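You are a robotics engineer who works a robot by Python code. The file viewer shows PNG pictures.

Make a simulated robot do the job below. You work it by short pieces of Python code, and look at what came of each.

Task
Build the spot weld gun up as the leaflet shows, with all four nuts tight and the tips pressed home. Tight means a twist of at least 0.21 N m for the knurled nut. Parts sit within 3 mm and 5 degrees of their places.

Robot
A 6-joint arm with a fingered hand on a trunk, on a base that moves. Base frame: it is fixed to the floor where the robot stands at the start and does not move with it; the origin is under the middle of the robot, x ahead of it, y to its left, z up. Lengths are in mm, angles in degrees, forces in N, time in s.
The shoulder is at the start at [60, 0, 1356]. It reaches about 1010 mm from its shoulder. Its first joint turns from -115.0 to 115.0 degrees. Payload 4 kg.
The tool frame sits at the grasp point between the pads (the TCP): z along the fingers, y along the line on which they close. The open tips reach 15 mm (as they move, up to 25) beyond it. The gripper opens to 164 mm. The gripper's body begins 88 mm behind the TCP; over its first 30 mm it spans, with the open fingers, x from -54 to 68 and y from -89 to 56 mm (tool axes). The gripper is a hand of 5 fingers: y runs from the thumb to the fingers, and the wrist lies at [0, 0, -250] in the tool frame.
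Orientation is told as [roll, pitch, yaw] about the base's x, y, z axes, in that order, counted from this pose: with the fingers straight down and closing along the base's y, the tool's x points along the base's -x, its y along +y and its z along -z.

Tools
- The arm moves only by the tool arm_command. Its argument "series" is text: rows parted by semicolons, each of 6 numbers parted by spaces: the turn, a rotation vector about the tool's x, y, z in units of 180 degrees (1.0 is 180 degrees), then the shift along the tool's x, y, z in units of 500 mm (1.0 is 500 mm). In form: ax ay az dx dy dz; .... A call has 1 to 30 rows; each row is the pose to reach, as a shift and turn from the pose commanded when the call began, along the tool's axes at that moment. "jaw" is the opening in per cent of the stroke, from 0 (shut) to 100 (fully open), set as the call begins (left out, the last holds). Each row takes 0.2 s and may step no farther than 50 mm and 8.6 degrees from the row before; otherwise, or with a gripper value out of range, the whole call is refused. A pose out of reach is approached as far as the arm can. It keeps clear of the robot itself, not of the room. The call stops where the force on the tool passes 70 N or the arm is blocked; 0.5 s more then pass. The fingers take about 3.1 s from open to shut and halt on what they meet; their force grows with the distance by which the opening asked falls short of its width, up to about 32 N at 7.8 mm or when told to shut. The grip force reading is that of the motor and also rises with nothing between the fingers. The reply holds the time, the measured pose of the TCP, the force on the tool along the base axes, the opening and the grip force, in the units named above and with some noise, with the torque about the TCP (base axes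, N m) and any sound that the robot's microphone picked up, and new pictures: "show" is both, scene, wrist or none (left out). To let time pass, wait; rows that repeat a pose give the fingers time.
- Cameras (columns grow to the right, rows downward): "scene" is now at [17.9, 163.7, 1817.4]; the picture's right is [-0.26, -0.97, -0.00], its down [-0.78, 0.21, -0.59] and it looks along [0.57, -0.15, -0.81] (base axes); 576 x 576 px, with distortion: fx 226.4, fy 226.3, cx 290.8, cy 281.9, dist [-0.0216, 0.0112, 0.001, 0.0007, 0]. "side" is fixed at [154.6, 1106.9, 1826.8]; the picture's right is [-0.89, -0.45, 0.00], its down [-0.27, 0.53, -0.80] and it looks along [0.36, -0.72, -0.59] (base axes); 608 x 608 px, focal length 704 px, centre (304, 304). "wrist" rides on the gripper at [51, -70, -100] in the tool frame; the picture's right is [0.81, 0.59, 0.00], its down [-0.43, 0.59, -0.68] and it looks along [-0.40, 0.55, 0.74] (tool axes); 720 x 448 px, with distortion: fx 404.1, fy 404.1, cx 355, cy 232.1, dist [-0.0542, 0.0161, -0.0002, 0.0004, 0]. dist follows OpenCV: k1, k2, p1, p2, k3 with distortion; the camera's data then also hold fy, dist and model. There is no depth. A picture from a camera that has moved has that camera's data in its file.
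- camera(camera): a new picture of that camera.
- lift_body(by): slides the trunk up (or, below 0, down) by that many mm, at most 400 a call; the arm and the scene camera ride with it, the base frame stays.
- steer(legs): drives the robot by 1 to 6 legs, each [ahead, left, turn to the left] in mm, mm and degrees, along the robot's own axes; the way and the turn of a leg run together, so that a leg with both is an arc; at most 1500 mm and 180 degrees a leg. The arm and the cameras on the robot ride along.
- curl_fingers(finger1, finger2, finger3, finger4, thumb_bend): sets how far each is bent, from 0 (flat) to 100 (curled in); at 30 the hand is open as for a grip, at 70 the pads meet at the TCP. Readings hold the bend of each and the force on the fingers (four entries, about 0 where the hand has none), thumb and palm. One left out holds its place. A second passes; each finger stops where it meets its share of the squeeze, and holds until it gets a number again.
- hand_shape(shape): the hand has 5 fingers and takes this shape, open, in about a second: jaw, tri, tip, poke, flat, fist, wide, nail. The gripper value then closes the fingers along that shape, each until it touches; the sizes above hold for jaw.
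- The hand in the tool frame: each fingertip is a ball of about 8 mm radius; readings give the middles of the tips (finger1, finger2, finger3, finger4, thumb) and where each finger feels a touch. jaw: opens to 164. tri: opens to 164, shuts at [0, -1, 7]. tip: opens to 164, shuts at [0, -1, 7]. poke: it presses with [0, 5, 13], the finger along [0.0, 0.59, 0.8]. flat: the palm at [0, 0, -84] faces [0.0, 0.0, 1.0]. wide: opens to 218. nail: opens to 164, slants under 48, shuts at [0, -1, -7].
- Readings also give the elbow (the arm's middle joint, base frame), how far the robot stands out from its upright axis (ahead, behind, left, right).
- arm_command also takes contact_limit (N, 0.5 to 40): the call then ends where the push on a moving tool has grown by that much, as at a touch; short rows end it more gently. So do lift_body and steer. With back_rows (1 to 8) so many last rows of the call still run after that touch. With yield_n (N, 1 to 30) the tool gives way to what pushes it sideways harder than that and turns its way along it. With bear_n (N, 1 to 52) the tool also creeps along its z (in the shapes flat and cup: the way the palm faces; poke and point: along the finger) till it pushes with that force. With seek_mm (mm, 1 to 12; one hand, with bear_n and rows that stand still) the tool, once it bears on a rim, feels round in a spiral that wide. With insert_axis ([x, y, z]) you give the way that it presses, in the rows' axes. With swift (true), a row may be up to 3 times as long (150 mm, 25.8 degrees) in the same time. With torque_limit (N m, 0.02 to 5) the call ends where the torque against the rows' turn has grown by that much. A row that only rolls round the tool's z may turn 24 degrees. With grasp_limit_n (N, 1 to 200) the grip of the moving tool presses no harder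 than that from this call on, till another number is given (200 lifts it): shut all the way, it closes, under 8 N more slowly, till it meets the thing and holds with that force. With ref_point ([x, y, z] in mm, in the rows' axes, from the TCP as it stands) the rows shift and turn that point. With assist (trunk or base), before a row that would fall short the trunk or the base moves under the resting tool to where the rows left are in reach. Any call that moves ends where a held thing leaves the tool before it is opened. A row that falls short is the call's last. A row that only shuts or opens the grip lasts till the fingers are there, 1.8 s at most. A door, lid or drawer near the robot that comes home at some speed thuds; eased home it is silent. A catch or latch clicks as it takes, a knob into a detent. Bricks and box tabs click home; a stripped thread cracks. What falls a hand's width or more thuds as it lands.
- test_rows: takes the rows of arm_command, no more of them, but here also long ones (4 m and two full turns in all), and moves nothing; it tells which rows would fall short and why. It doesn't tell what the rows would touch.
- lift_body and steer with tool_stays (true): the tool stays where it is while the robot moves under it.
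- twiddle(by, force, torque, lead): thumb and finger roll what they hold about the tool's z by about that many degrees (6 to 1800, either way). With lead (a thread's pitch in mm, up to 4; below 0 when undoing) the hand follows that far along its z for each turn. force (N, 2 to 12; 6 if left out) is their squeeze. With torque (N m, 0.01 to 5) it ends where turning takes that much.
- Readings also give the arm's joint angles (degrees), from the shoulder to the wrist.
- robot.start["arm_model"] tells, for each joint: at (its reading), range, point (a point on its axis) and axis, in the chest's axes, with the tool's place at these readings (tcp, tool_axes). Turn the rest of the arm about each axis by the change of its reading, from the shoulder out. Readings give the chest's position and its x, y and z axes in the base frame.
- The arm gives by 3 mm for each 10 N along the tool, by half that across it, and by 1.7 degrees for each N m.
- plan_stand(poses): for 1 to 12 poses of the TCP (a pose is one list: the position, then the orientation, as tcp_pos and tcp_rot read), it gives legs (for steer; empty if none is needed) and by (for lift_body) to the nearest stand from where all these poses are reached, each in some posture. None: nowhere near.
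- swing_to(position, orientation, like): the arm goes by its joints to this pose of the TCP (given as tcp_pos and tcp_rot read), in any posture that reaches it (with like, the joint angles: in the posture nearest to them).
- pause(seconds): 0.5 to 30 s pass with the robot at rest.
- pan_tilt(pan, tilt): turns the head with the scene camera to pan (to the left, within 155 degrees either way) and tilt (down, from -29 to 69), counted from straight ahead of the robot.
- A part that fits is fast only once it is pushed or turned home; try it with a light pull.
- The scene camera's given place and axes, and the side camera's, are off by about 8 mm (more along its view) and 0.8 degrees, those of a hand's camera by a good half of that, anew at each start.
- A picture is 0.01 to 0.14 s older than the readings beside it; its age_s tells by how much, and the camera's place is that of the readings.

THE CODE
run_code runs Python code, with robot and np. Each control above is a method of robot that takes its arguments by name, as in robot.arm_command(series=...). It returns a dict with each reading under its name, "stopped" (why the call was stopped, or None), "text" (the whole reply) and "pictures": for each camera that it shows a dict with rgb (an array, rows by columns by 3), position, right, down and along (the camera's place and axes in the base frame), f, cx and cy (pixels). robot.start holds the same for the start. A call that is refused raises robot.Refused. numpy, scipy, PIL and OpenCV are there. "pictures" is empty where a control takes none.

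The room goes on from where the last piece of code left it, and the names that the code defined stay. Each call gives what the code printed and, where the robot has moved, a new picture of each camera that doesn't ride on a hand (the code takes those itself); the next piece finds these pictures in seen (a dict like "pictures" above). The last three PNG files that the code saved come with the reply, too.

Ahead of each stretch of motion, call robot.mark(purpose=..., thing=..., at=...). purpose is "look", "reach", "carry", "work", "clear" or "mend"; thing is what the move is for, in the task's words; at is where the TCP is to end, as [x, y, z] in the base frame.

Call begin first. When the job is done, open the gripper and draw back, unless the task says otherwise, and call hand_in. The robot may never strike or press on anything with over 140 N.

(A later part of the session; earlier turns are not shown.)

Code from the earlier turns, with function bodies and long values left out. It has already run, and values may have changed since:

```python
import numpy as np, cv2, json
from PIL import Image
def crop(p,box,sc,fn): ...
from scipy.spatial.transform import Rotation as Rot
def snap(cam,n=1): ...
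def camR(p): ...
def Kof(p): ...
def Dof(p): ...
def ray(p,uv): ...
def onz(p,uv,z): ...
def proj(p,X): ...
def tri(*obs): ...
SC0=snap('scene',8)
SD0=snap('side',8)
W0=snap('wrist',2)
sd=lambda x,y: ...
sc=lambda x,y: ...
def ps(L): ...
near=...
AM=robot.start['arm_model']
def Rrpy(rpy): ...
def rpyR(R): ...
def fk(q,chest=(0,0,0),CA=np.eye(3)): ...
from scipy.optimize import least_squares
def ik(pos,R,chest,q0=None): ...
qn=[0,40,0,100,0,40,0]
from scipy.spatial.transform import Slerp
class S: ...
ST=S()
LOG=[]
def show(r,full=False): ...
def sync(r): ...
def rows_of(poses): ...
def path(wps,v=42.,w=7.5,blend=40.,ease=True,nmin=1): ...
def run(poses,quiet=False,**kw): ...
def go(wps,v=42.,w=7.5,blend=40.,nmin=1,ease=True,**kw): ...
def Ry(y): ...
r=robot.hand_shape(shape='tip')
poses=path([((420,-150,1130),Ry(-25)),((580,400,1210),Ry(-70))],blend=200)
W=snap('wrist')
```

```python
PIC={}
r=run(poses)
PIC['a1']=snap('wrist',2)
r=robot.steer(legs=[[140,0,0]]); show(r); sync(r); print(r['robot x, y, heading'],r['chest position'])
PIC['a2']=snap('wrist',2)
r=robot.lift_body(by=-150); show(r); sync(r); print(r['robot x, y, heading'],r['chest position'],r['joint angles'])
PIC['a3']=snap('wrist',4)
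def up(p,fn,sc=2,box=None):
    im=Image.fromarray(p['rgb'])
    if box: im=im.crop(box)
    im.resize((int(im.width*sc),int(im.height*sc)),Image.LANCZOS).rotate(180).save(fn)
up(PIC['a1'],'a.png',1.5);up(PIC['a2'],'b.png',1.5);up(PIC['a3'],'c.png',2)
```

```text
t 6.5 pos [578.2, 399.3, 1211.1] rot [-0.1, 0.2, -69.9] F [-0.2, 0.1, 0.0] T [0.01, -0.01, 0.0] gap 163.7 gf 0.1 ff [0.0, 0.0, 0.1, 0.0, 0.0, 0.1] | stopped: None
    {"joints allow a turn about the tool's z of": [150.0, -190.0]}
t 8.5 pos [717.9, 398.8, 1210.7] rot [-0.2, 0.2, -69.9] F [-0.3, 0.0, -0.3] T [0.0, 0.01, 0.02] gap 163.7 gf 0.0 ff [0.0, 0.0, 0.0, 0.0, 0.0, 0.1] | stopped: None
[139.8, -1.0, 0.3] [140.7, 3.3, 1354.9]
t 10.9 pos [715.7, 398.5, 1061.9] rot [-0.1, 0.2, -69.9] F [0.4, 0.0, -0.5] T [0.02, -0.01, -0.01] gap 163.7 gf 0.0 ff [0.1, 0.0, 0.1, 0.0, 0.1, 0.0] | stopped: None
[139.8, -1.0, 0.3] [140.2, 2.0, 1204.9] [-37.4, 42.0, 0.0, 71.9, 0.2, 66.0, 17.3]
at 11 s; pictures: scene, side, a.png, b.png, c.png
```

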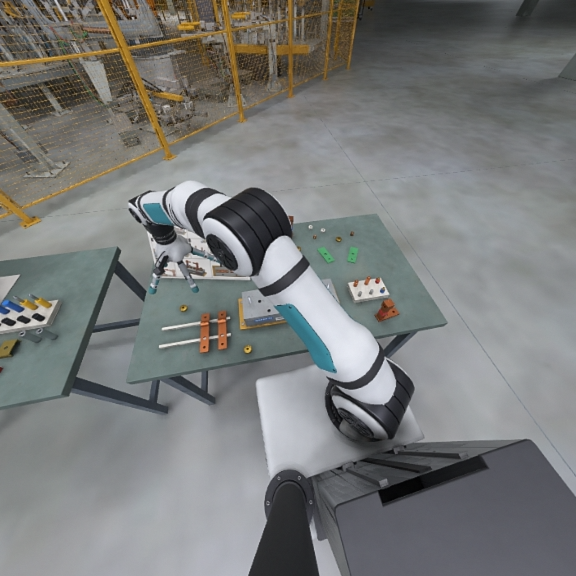

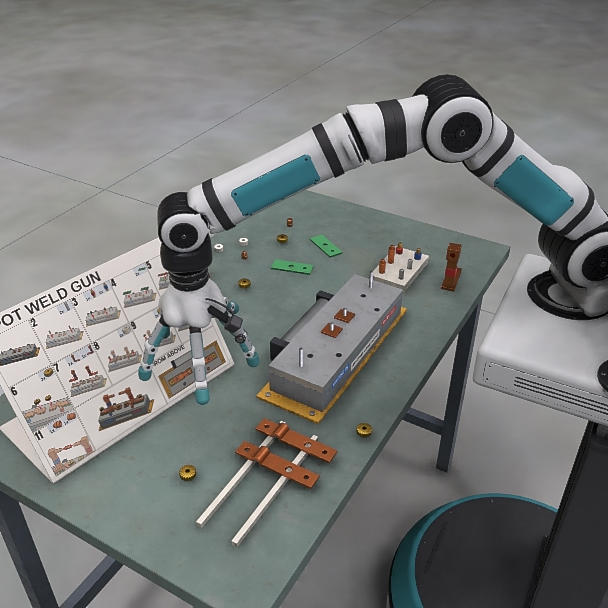

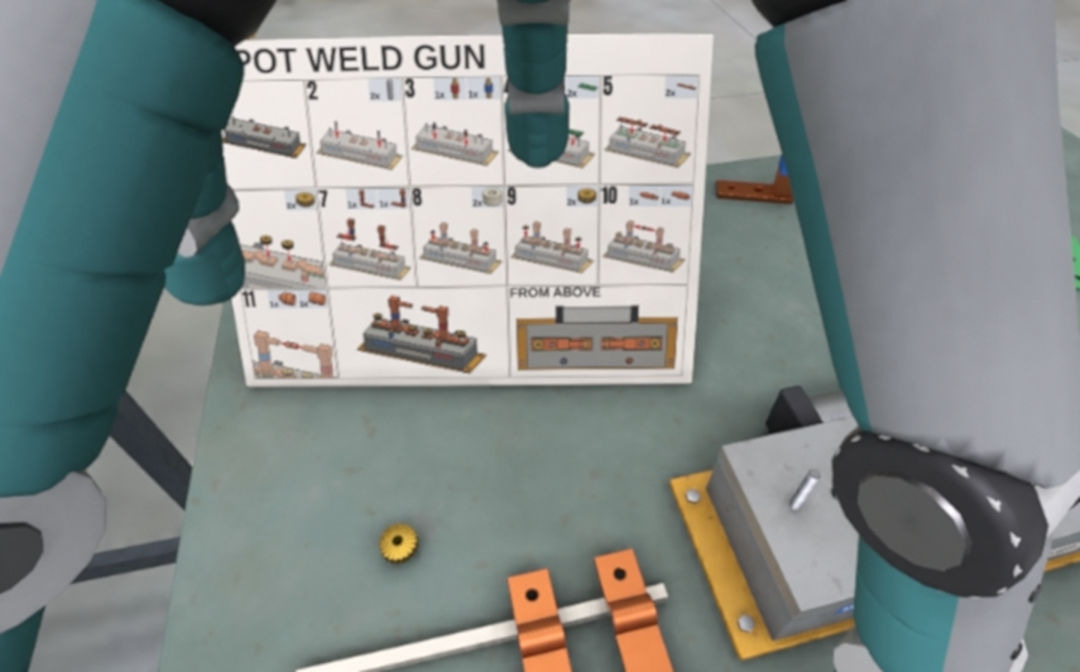

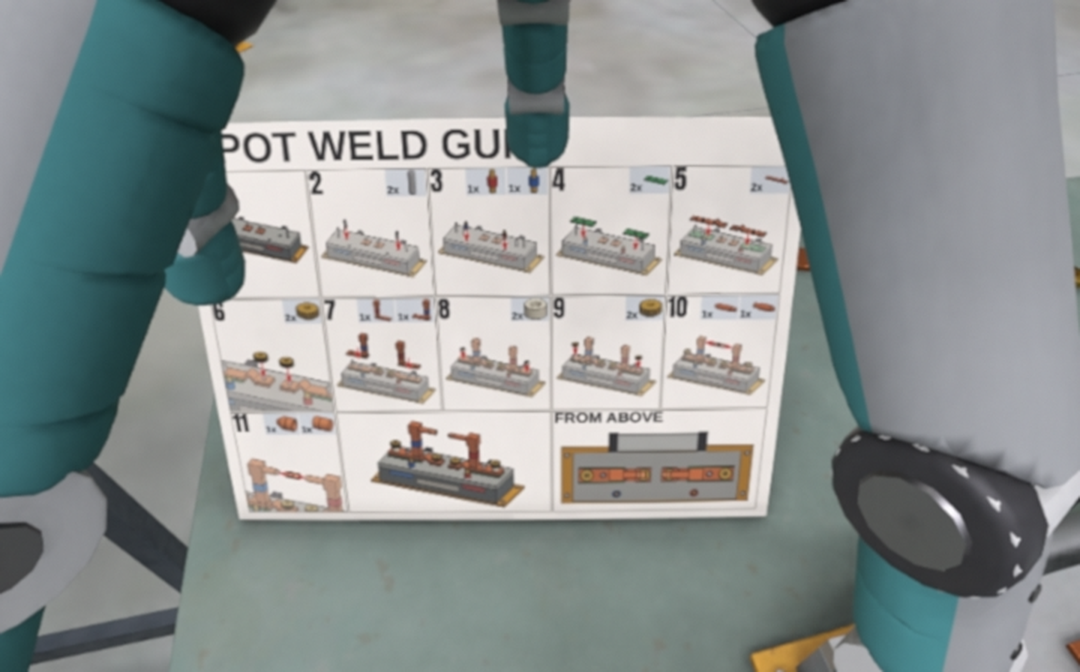

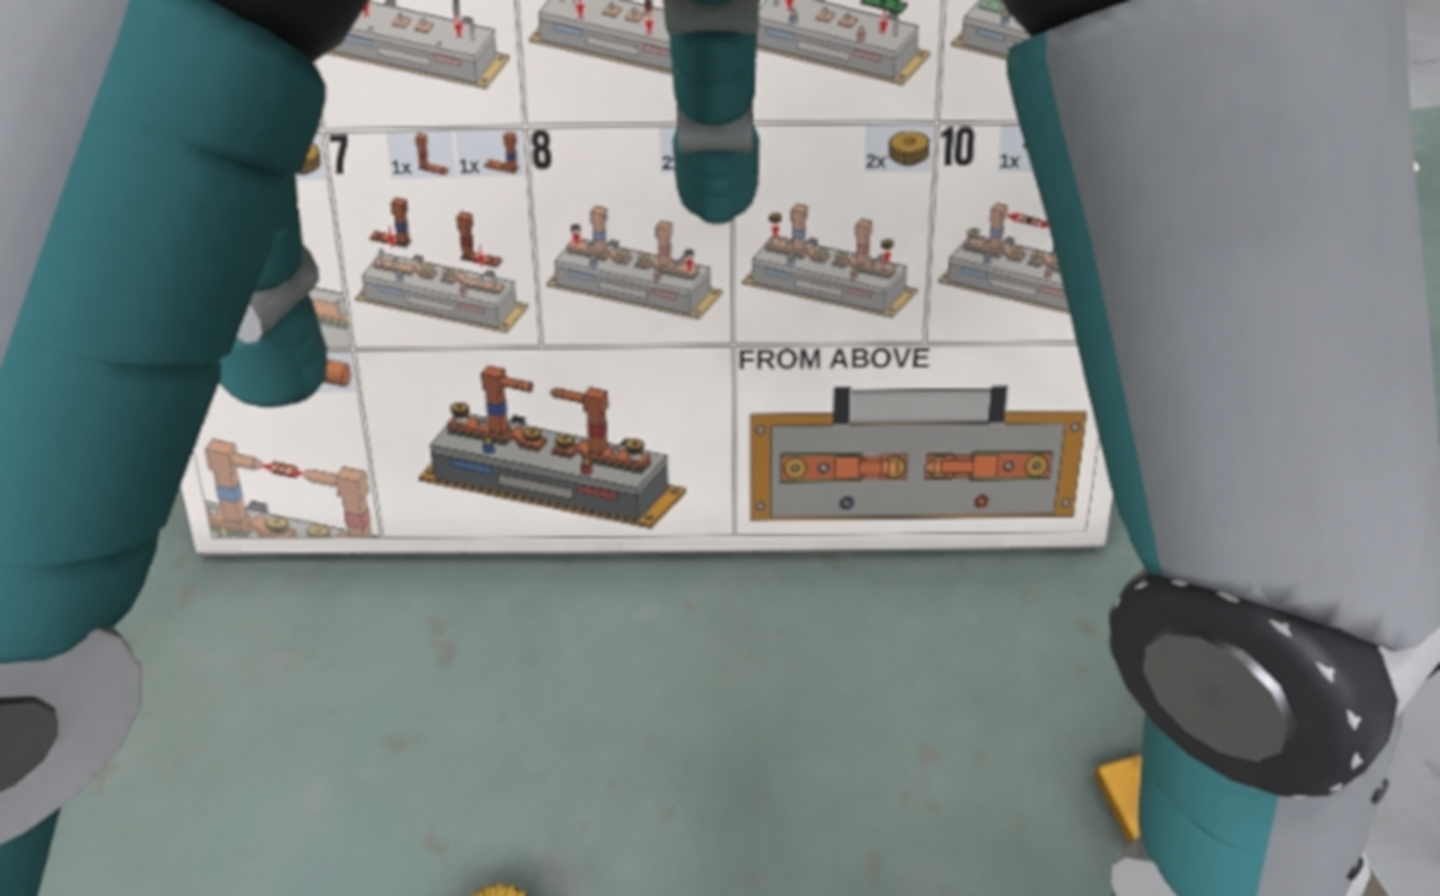

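```python
def upr(p,fn,box,sc,sharp=0):
    "box in the 180-degree-turned picture"
    im=Image.fromarray(p['rgb']).rotate(180).crop(box)
    im=im.resize((int(im.width*sc),int(im.height*sc)),Image.BICUBIC)
    if sharp:
        a=np.array(im).astype(float); b=cv2.GaussianBlur(a,(0,0),sc*1.0); im=Image.fromarray(np.clip(a+sharp*(a-b),0,255).astype(np.uint8))
    im.save(fn)
PIC['a3']=snap('wrist',16)
upr(PIC['a3'],'a.png',(195,170,360,275),8,1.5)
upr(PIC['a3'],'b.png',(365,180,555,275),7,1.5)
upr(PIC['a3'],'c.png',(90,170,200,275),9,1.5)
```

```text
at 11 s; pictures: a.png, b.png, c.png
```

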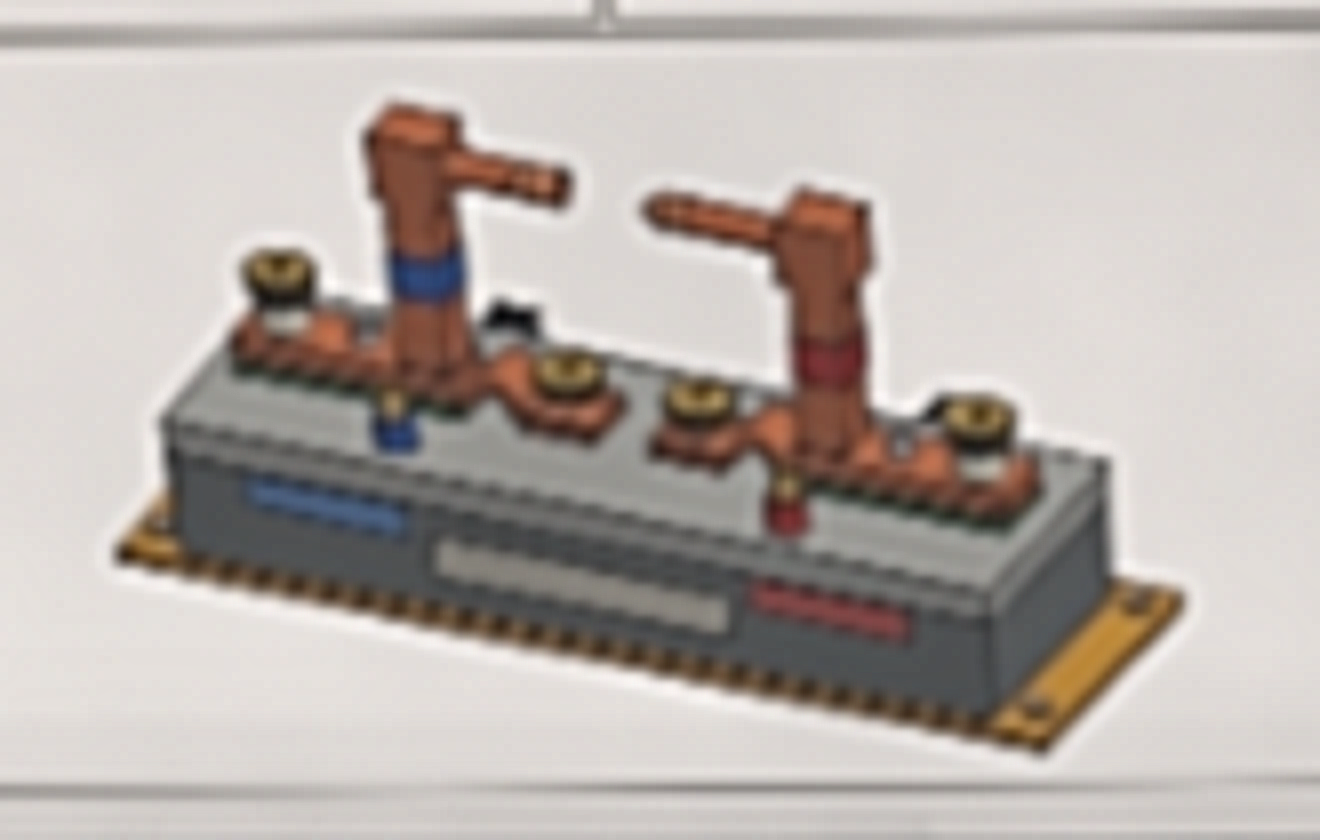

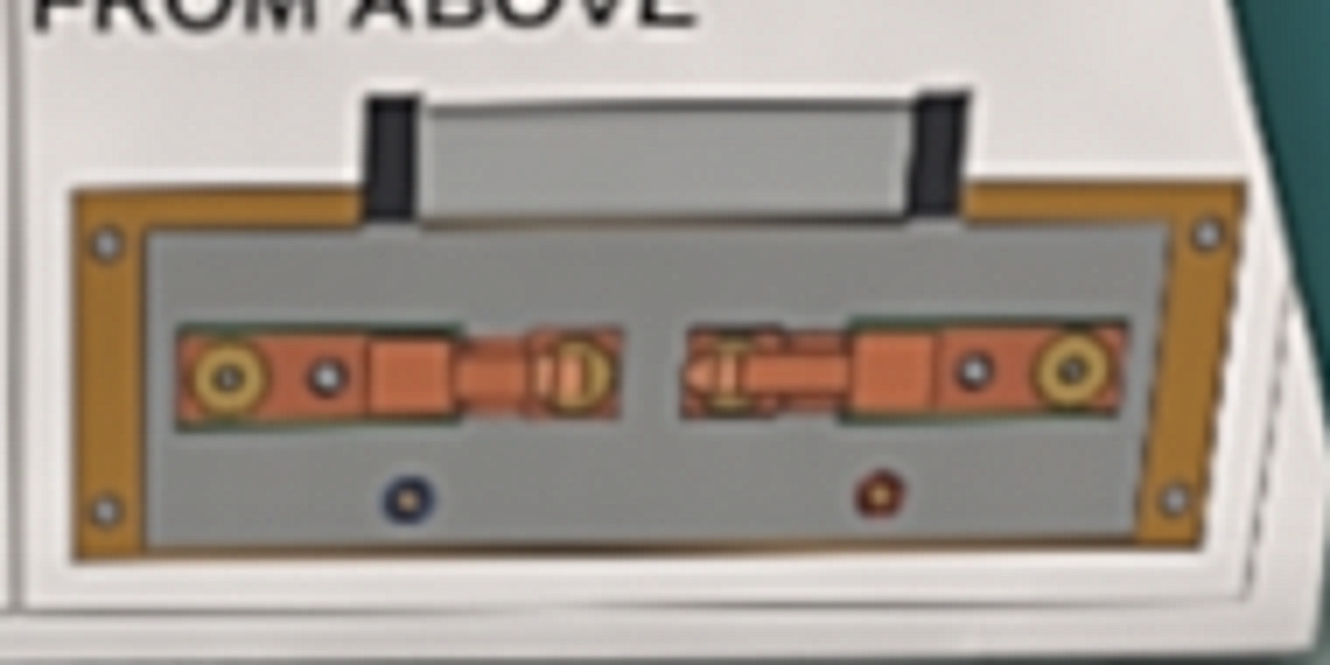

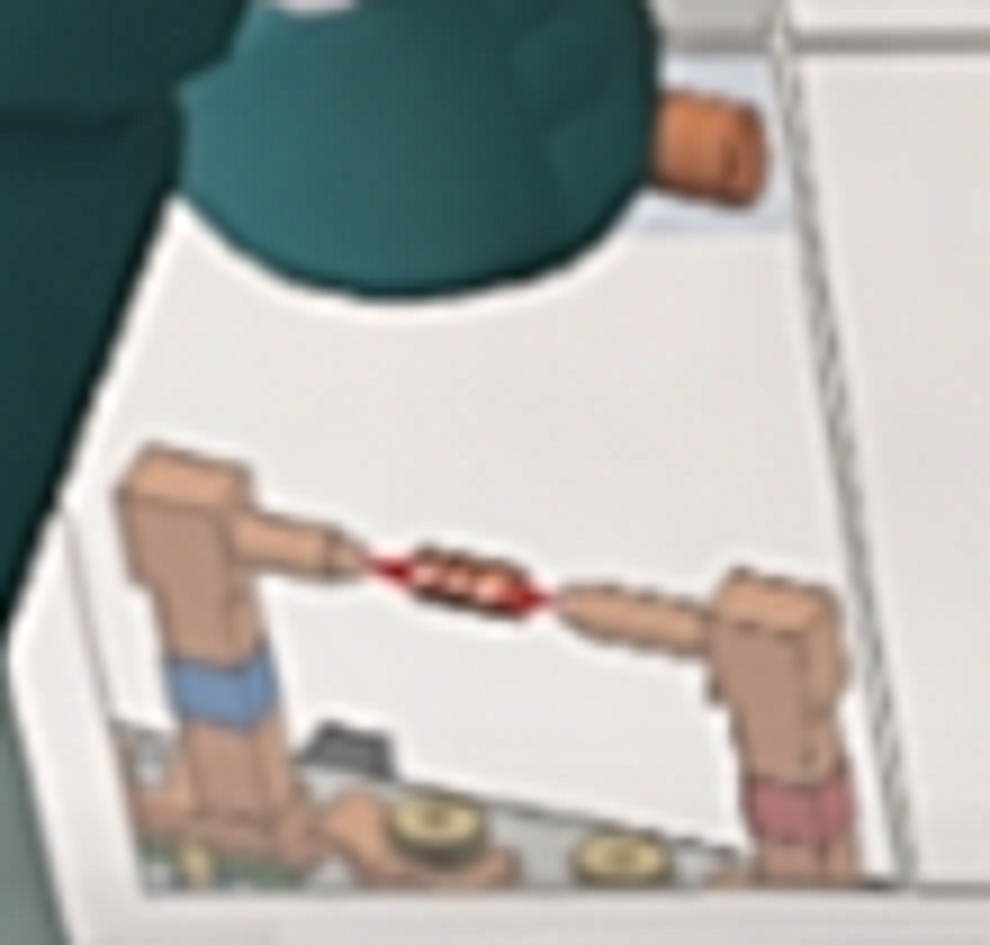

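```python
upr(PIC['a2'],'a.png',(200,108,380,198),7,1.5)
upr(PIC['a2'],'b.png',(360,108,540,198),7,1.5)
upr(PIC['a2'],'c.png',(360,192,540,275),7,1.5)
```

```text
at 11 s; pictures: a.png, b.png, c.png
```

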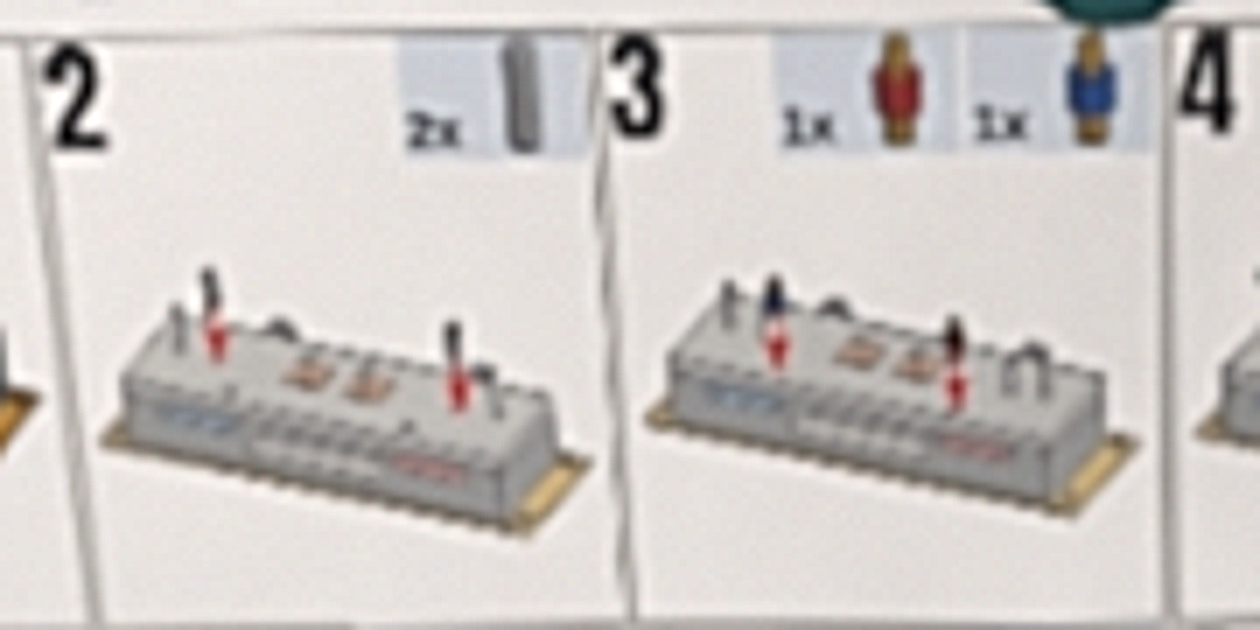

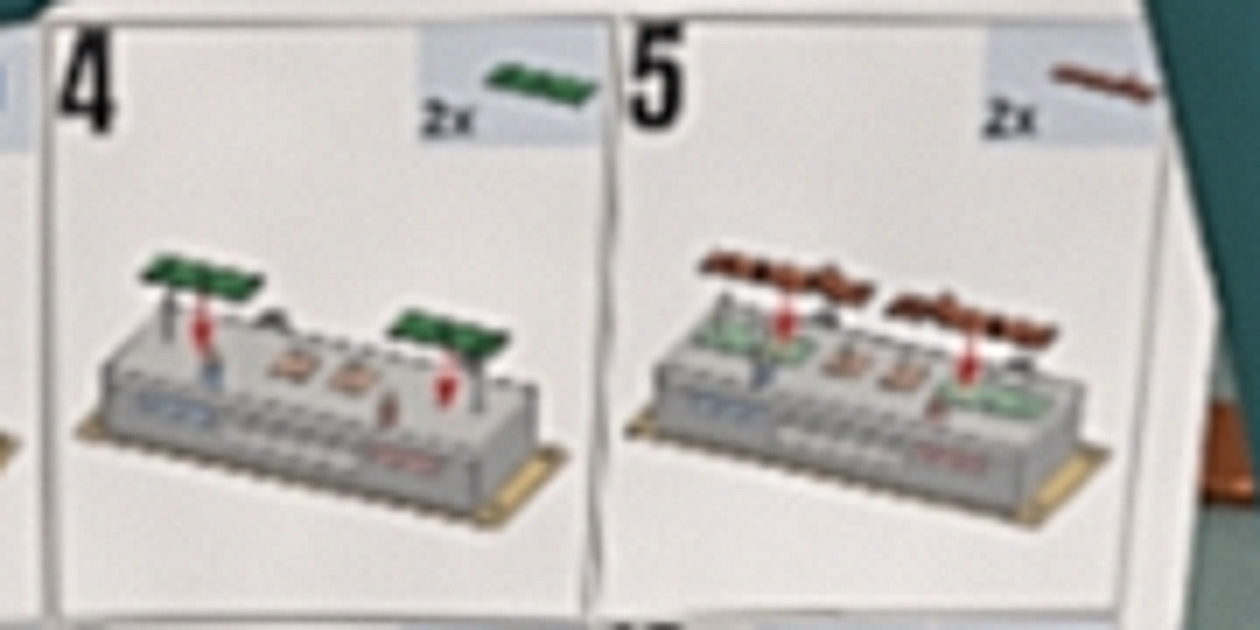

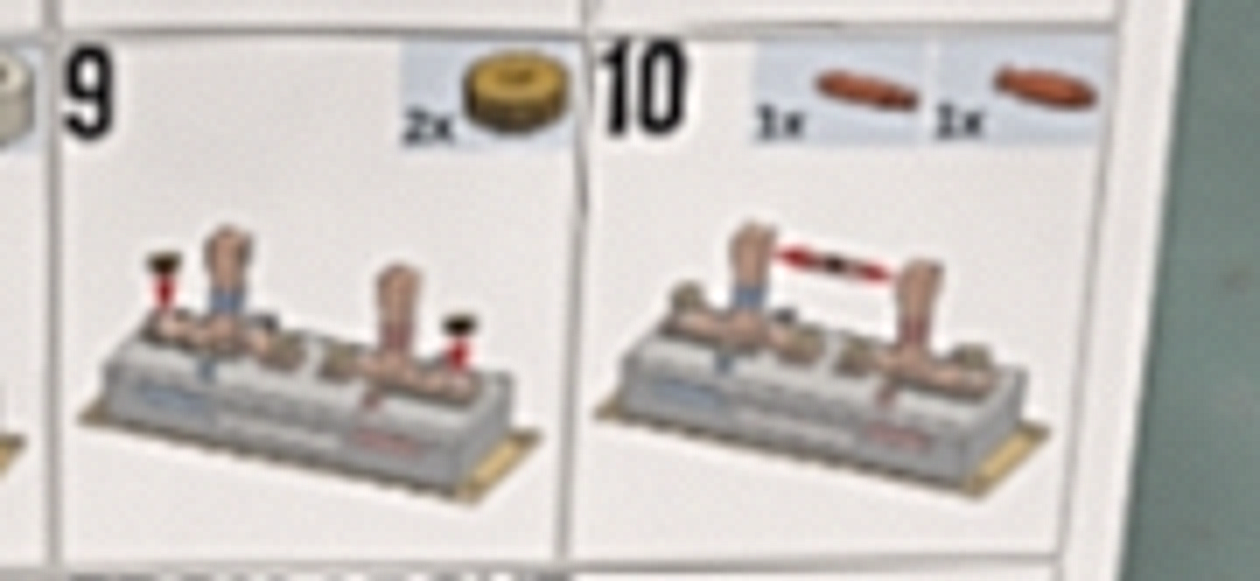

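```python
RD={}
def pic(name,n=4):
    PIC[name]=snap('wrist',n); RD[name]=ST.r; return PIC[name]
RD['a3']=ST.r
robot.mark(purpose='reach',thing='dowel pin',at=[579,-241,890])
r=go([((560,210,1030),Ry(-85))]); pic('b1'); print(r['fingertips'])
r=go([((545,-10,1020),Ry(-100))],jaw=20); pic('b2'); print(r['fingertips'],r['bend'])
up(PIC['b1'],'a.png',2);up(PIC['b2'],'b.png',2)
p=snap('side',4); crop(p,(300,100,500,350),5,'c.png')
```

```text
t 12.9 pos [561.3, 213.9, 1029.6] rot [-0.1, 0.0, -84.9] F [-0.1, -0.4, 0.0] T [0.02, 0.01, 0.01] gap 163.7 gf 0.1 ff [0.1, 0.1, 0.0, 0.1, 0.0, 0.0] | stopped: None
    {"joints allow a turn about the tool's z of": [140.0, -190.0]}
[[113.4, -36.5, -10.8], [53.0, 73.5, 7.4], [-53.3, 73.3, 6.5], [-112.9, -36.4, -11.6], [0.2, -89.6, 7.1]]
t 15.5 pos [548.3, -8.9, 1018.5] rot [0.2, -0.4, -99.8] F [1.1, 0.8, -0.2] T [0.0, 0.01, 0.0] gap 37.6 gf 0.0 ff [0.0, 0.0, 0.0, 0.0, 0.0, 0.0] | stopped: None
    {"joints allow a turn about the tool's z of": [160.0, -180.0]}
[[113.4, -36.5, -10.8], [13.8, 18.9, 5.8], [-15.5, 20.0, 6.5], [-112.9, -36.4, -11.6], [-0.9, -26.7, 6.6]] [0.0, 62.0, 62.0, 0.0, 60.0]
at 16 s; pictures: scene, side, a.png, b.png, c.png
```

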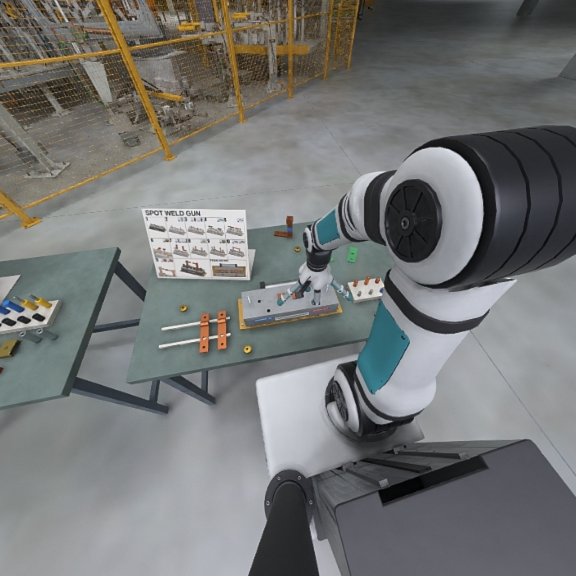

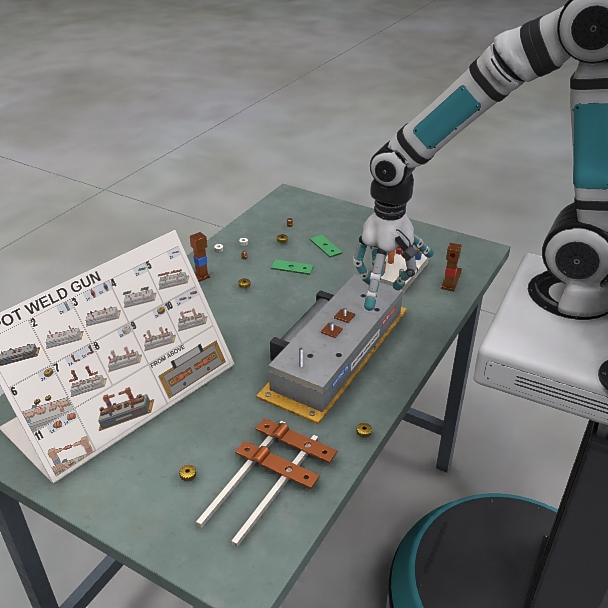

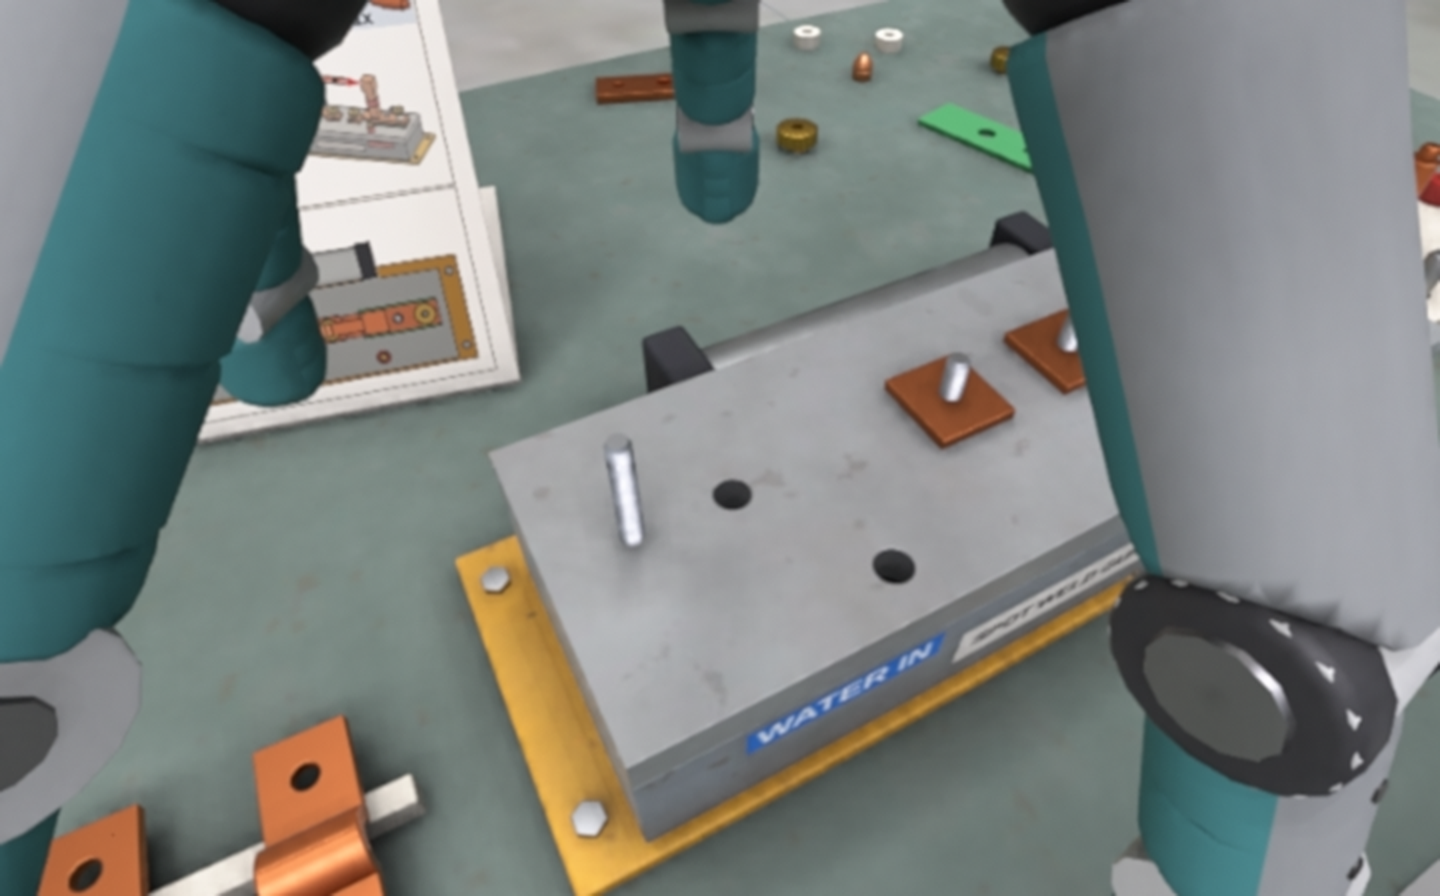

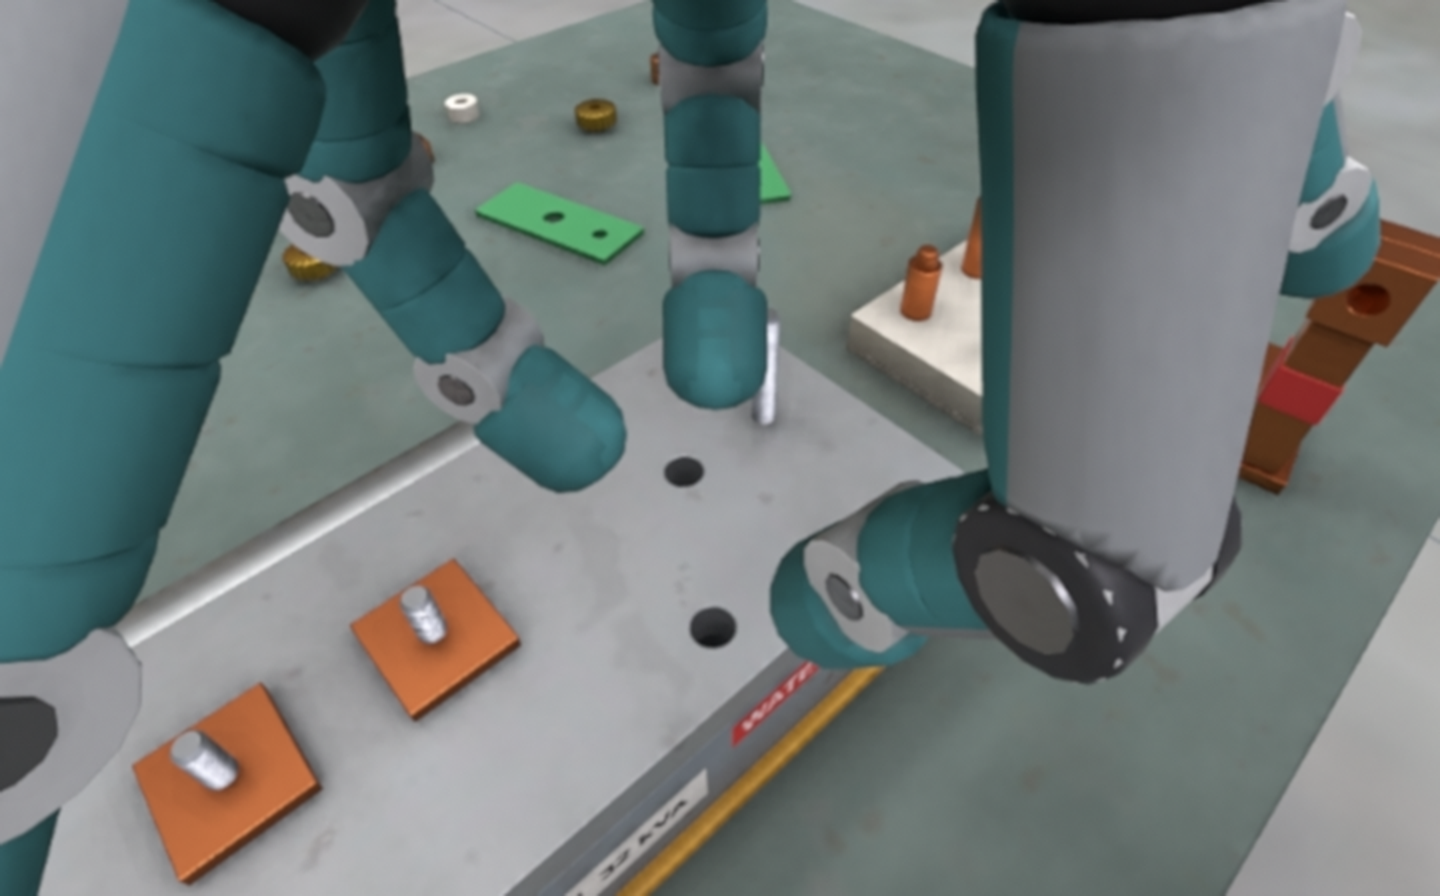

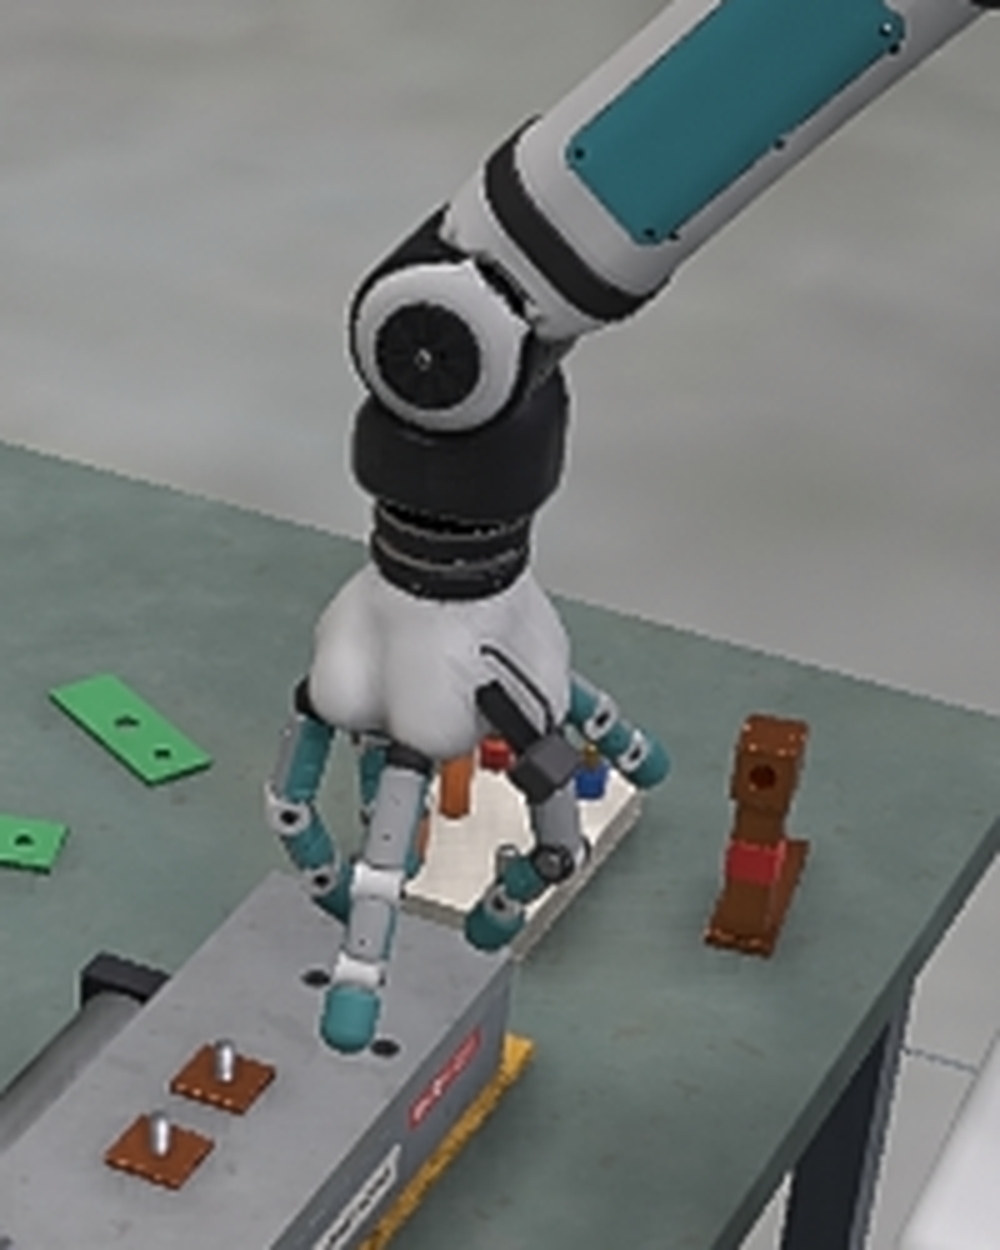

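```python
from PIL import ImageDraw
w0=robot.start['pictures']['wrist']
R0=Rrpy(robot.start['tcp_rot']); 
print(R0.T@(w0['position']-np.array(robot.start['tcp_pos'])), (R0.T@camR(w0)).T)
HE=[]
for n in ['a3','b1','b2']:
    R0=Rrpy(RD[n]['tcp_rot']); w=PIC[n]
    print(n,R0.T@(w['position']-np.array(RD[n]['tcp_pos'])), np.round((R0.T@camR(w)).T.ravel()*100,2))
def grid(img,box,sc,fn,step=10,marks=None,sharp=0):
    im=Image.fromarray(img).crop(box); im=im.resize((int(im.width*sc),int(im.height*sc)),Image.BICUBIC)
    if sharp:
        a=np.array(im).astype(float); b=cv2.GaussianBlur(a,(0,0),sc*1.0); im=Image.fromarray(np.clip(a+sharp*(a-b),0,255).astype(np.uint8))
    d=ImageDraw.Draw(im)
    if step:
        for x in range(-(-box[0]//step)*step,box[2],step):
            d.line([((x-box[0])*sc,0),((x-box[0])*sc,8)],fill=(255,255,0)); d.text(((x-box[0])*sc+2,8),str(x),fill=(255,255,0))
        for y in range(-(-box[1]//step)*step,box[3],step):
            d.line([(0,(y-box[1])*sc),(8,(y-box[1])*sc)],fill=(255,255,0)); d.text((10,(y-box[1])*sc-4),str(y),fill=(255,255,0))
    for m in (marks or []):
        m=np.atleast_2d(m); q=[((x-box[0])*sc,(y-box[1])*sc) for x,y in m]
        if len(q)==1: x,y=q[0]; d.line([(x-4,y),(x+4,y)],fill=(255,0,255)); d.line([(x,y-4),(x,y+4)],fill=(255,0,255))
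        else: d.line(q,fill=(255,0,255))
    if fn: im.save(fn)
    return im
for n in ['b1','b2']:
    print(RD[n]['joint angles'],RD[n]['chest position'],RD[n]['chest axes'],RD[n]['robot x, y, heading'])
    print(fk(RD[n]['joint angles'],np.array(RD[n]['chest position']),np.array(RD[n]['chest axes']).T)[0])
```

```text
[ 50.4  -70.67 -99.58] [[ 0.81  0.59 -0.  ]
 [-0.43  0.59 -0.68]
 [-0.4   0.55  0.73]]
a3 [ 50.66 -70.15 -99.3 ] [ 80.81  58.9    0.13 -43.21  59.44 -67.82 -40.02  54.76  73.48]
b1 [ 50.4  -69.97 -99.98] [ 81.11  58.5   -0.03 -43.02  59.61 -67.8  -39.64  55.    73.51]
b2 [  50.    -69.19 -100.59] [ 80.94  58.72  -0.07 -43.38  59.71 -67.48 -39.58  54.65  73.8 ]
[-30.4, 11.7, 0.0, 124.0, 0.1, 44.3, 25.1] [139.3, 2.6, 1205.5] [[1.0, 0.0001, -0.0009], [-0.0001, 1.0, -0.0016], [0.0009, 0.0016, 1.0]] [139.8, -1.0, 0.3]
[ 560.41  215.95 1030.67]
[1.6, 3.4, 0.0, 136.7, -0.4, 39.8, 8.5] [138.7, 1.0, 1203.6] [[1.0, 0.0001, -0.0007], [-0.0001, 1.0, -0.0008], [0.0007, 0.0008, 1.0]] [139.8, -1.0, 0.3]
[ 547.13   -9.14 1018.65]
at 16 s; pictures: none, as the robot has not moved
```

```python
PIC['w0']=W0; RD['w0']=robot.start
# nominal hand-eye (upright picture)
al=np.array([-0.399,0.548,0.735]);al/=np.linalg.norm(al); ri=np.array([0.8085,0.5885,0]);ri-=al*(ri@al);ri/=np.linalg.norm(ri)
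HR0=np.array([ri,np.cross(al,ri),al]).T; HT0=np.array([50.5,-70.2,-99.8])
HC=np.zeros(6)   # correction: shift (tool), rotvec deg (tool)
def toolpose(p):
    R=camR(p)@HR0.T; return np.array(p['position'])-R@HT0,R
def mkcam(t,R,rgb=None,hc=None):
    hc=HC if hc is None else hc
    Rc=R@Rot.from_rotvec(np.radians(hc[3:6])).as_matrix()@HR0
    d=Dof(w0).copy(); d[2:4]*=-1
    return dict(position=t+R@(HT0+hc[:3]),right=-Rc[:,0],down=-Rc[:,1],along=Rc[:,2],f=w0['f'],fy=w0['fy'],cx=720-w0['cx'],cy=448-w0['cy'],dist=d,rgb=rgb,t=t,R=R)
POSE={}
def V(n):
    t,R=POSE.get(n) or toolpose(PIC[n]); return mkcam(t,R,np.ascontiguousarray(PIC[n]['rgb'][::-1,::-1]))
def VT(n): return mkcam(np.zeros(3),np.eye(3),np.ascontiguousarray(PIC[n]['rgb'][::-1,::-1]))
def onplane(p,uv,n,c):
    o,d=ray(p,uv);n=np.array(n,float); return o+d*(c-o@n)/(d@n)
T=VT('b2')
for nm,az,uvs in [('f2',54,[(310,213),(456,390)]),('th',270,[(1022,600),(843,597)]),('f4',198,[(1330,212)]),('thopen',270,[(1215,695)]),('f1',-18,[(-20,745)])]:
    e=np.array([np.cos(np.radians(az)),np.sin(np.radians(az)),0]); n=np.array([-e[1],e[0],0])
    if n@T['position']<0:n=-n
    for uv in uvs:
        X=onplane(T,np.array(uv)/2,n,9.5); print(nm,round(X@e,1),round(X[2],1))
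for n in PIC: 
    t,R=toolpose(PIC[n]); print(n,t,rpyR(R))
grid(V('b2')['rgb'],(0,0,720,448),2,'a.png',50,[proj(T,x) for x in RD['b2']['fingertips'][1:3]+RD['b2']['fingertips'][4:]])
grid(V('w0')['rgb'],(200,0,560,270),4,'b.png',20)
grid(V('a1')['rgb'],(150,180,620,448),3,'c.png',20)
```

```text
f2 56.2 -40.8
f2 41.6 -11.6
th 56.0 -40.1
th 37.0 -15.2
f4 94.6 -34.0
thopen 70.8 -47.4
f1 80.4 -58.0
a1 [ 578.4   399.54 1211.26] [  0.05   0.11 -69.88]
a2 [ 718.44  399.8  1209.33] [ -0.13   0.25 -69.85]
a3 [ 715.69  398.5  1061.43] [ -0.12   0.13 -69.93]
b1 [ 561.76  214.19 1029.78] [ -0.09   0.02 -84.65]
b2 [ 549.06   -9.1  1018.92] [  0.02  -0.22 -99.71]
w0 [ 294.6  -383.78 1028.91] [ 0.03  0.03 -0.04]
at 16 s; pictures: a.png, b.png, c.png
```

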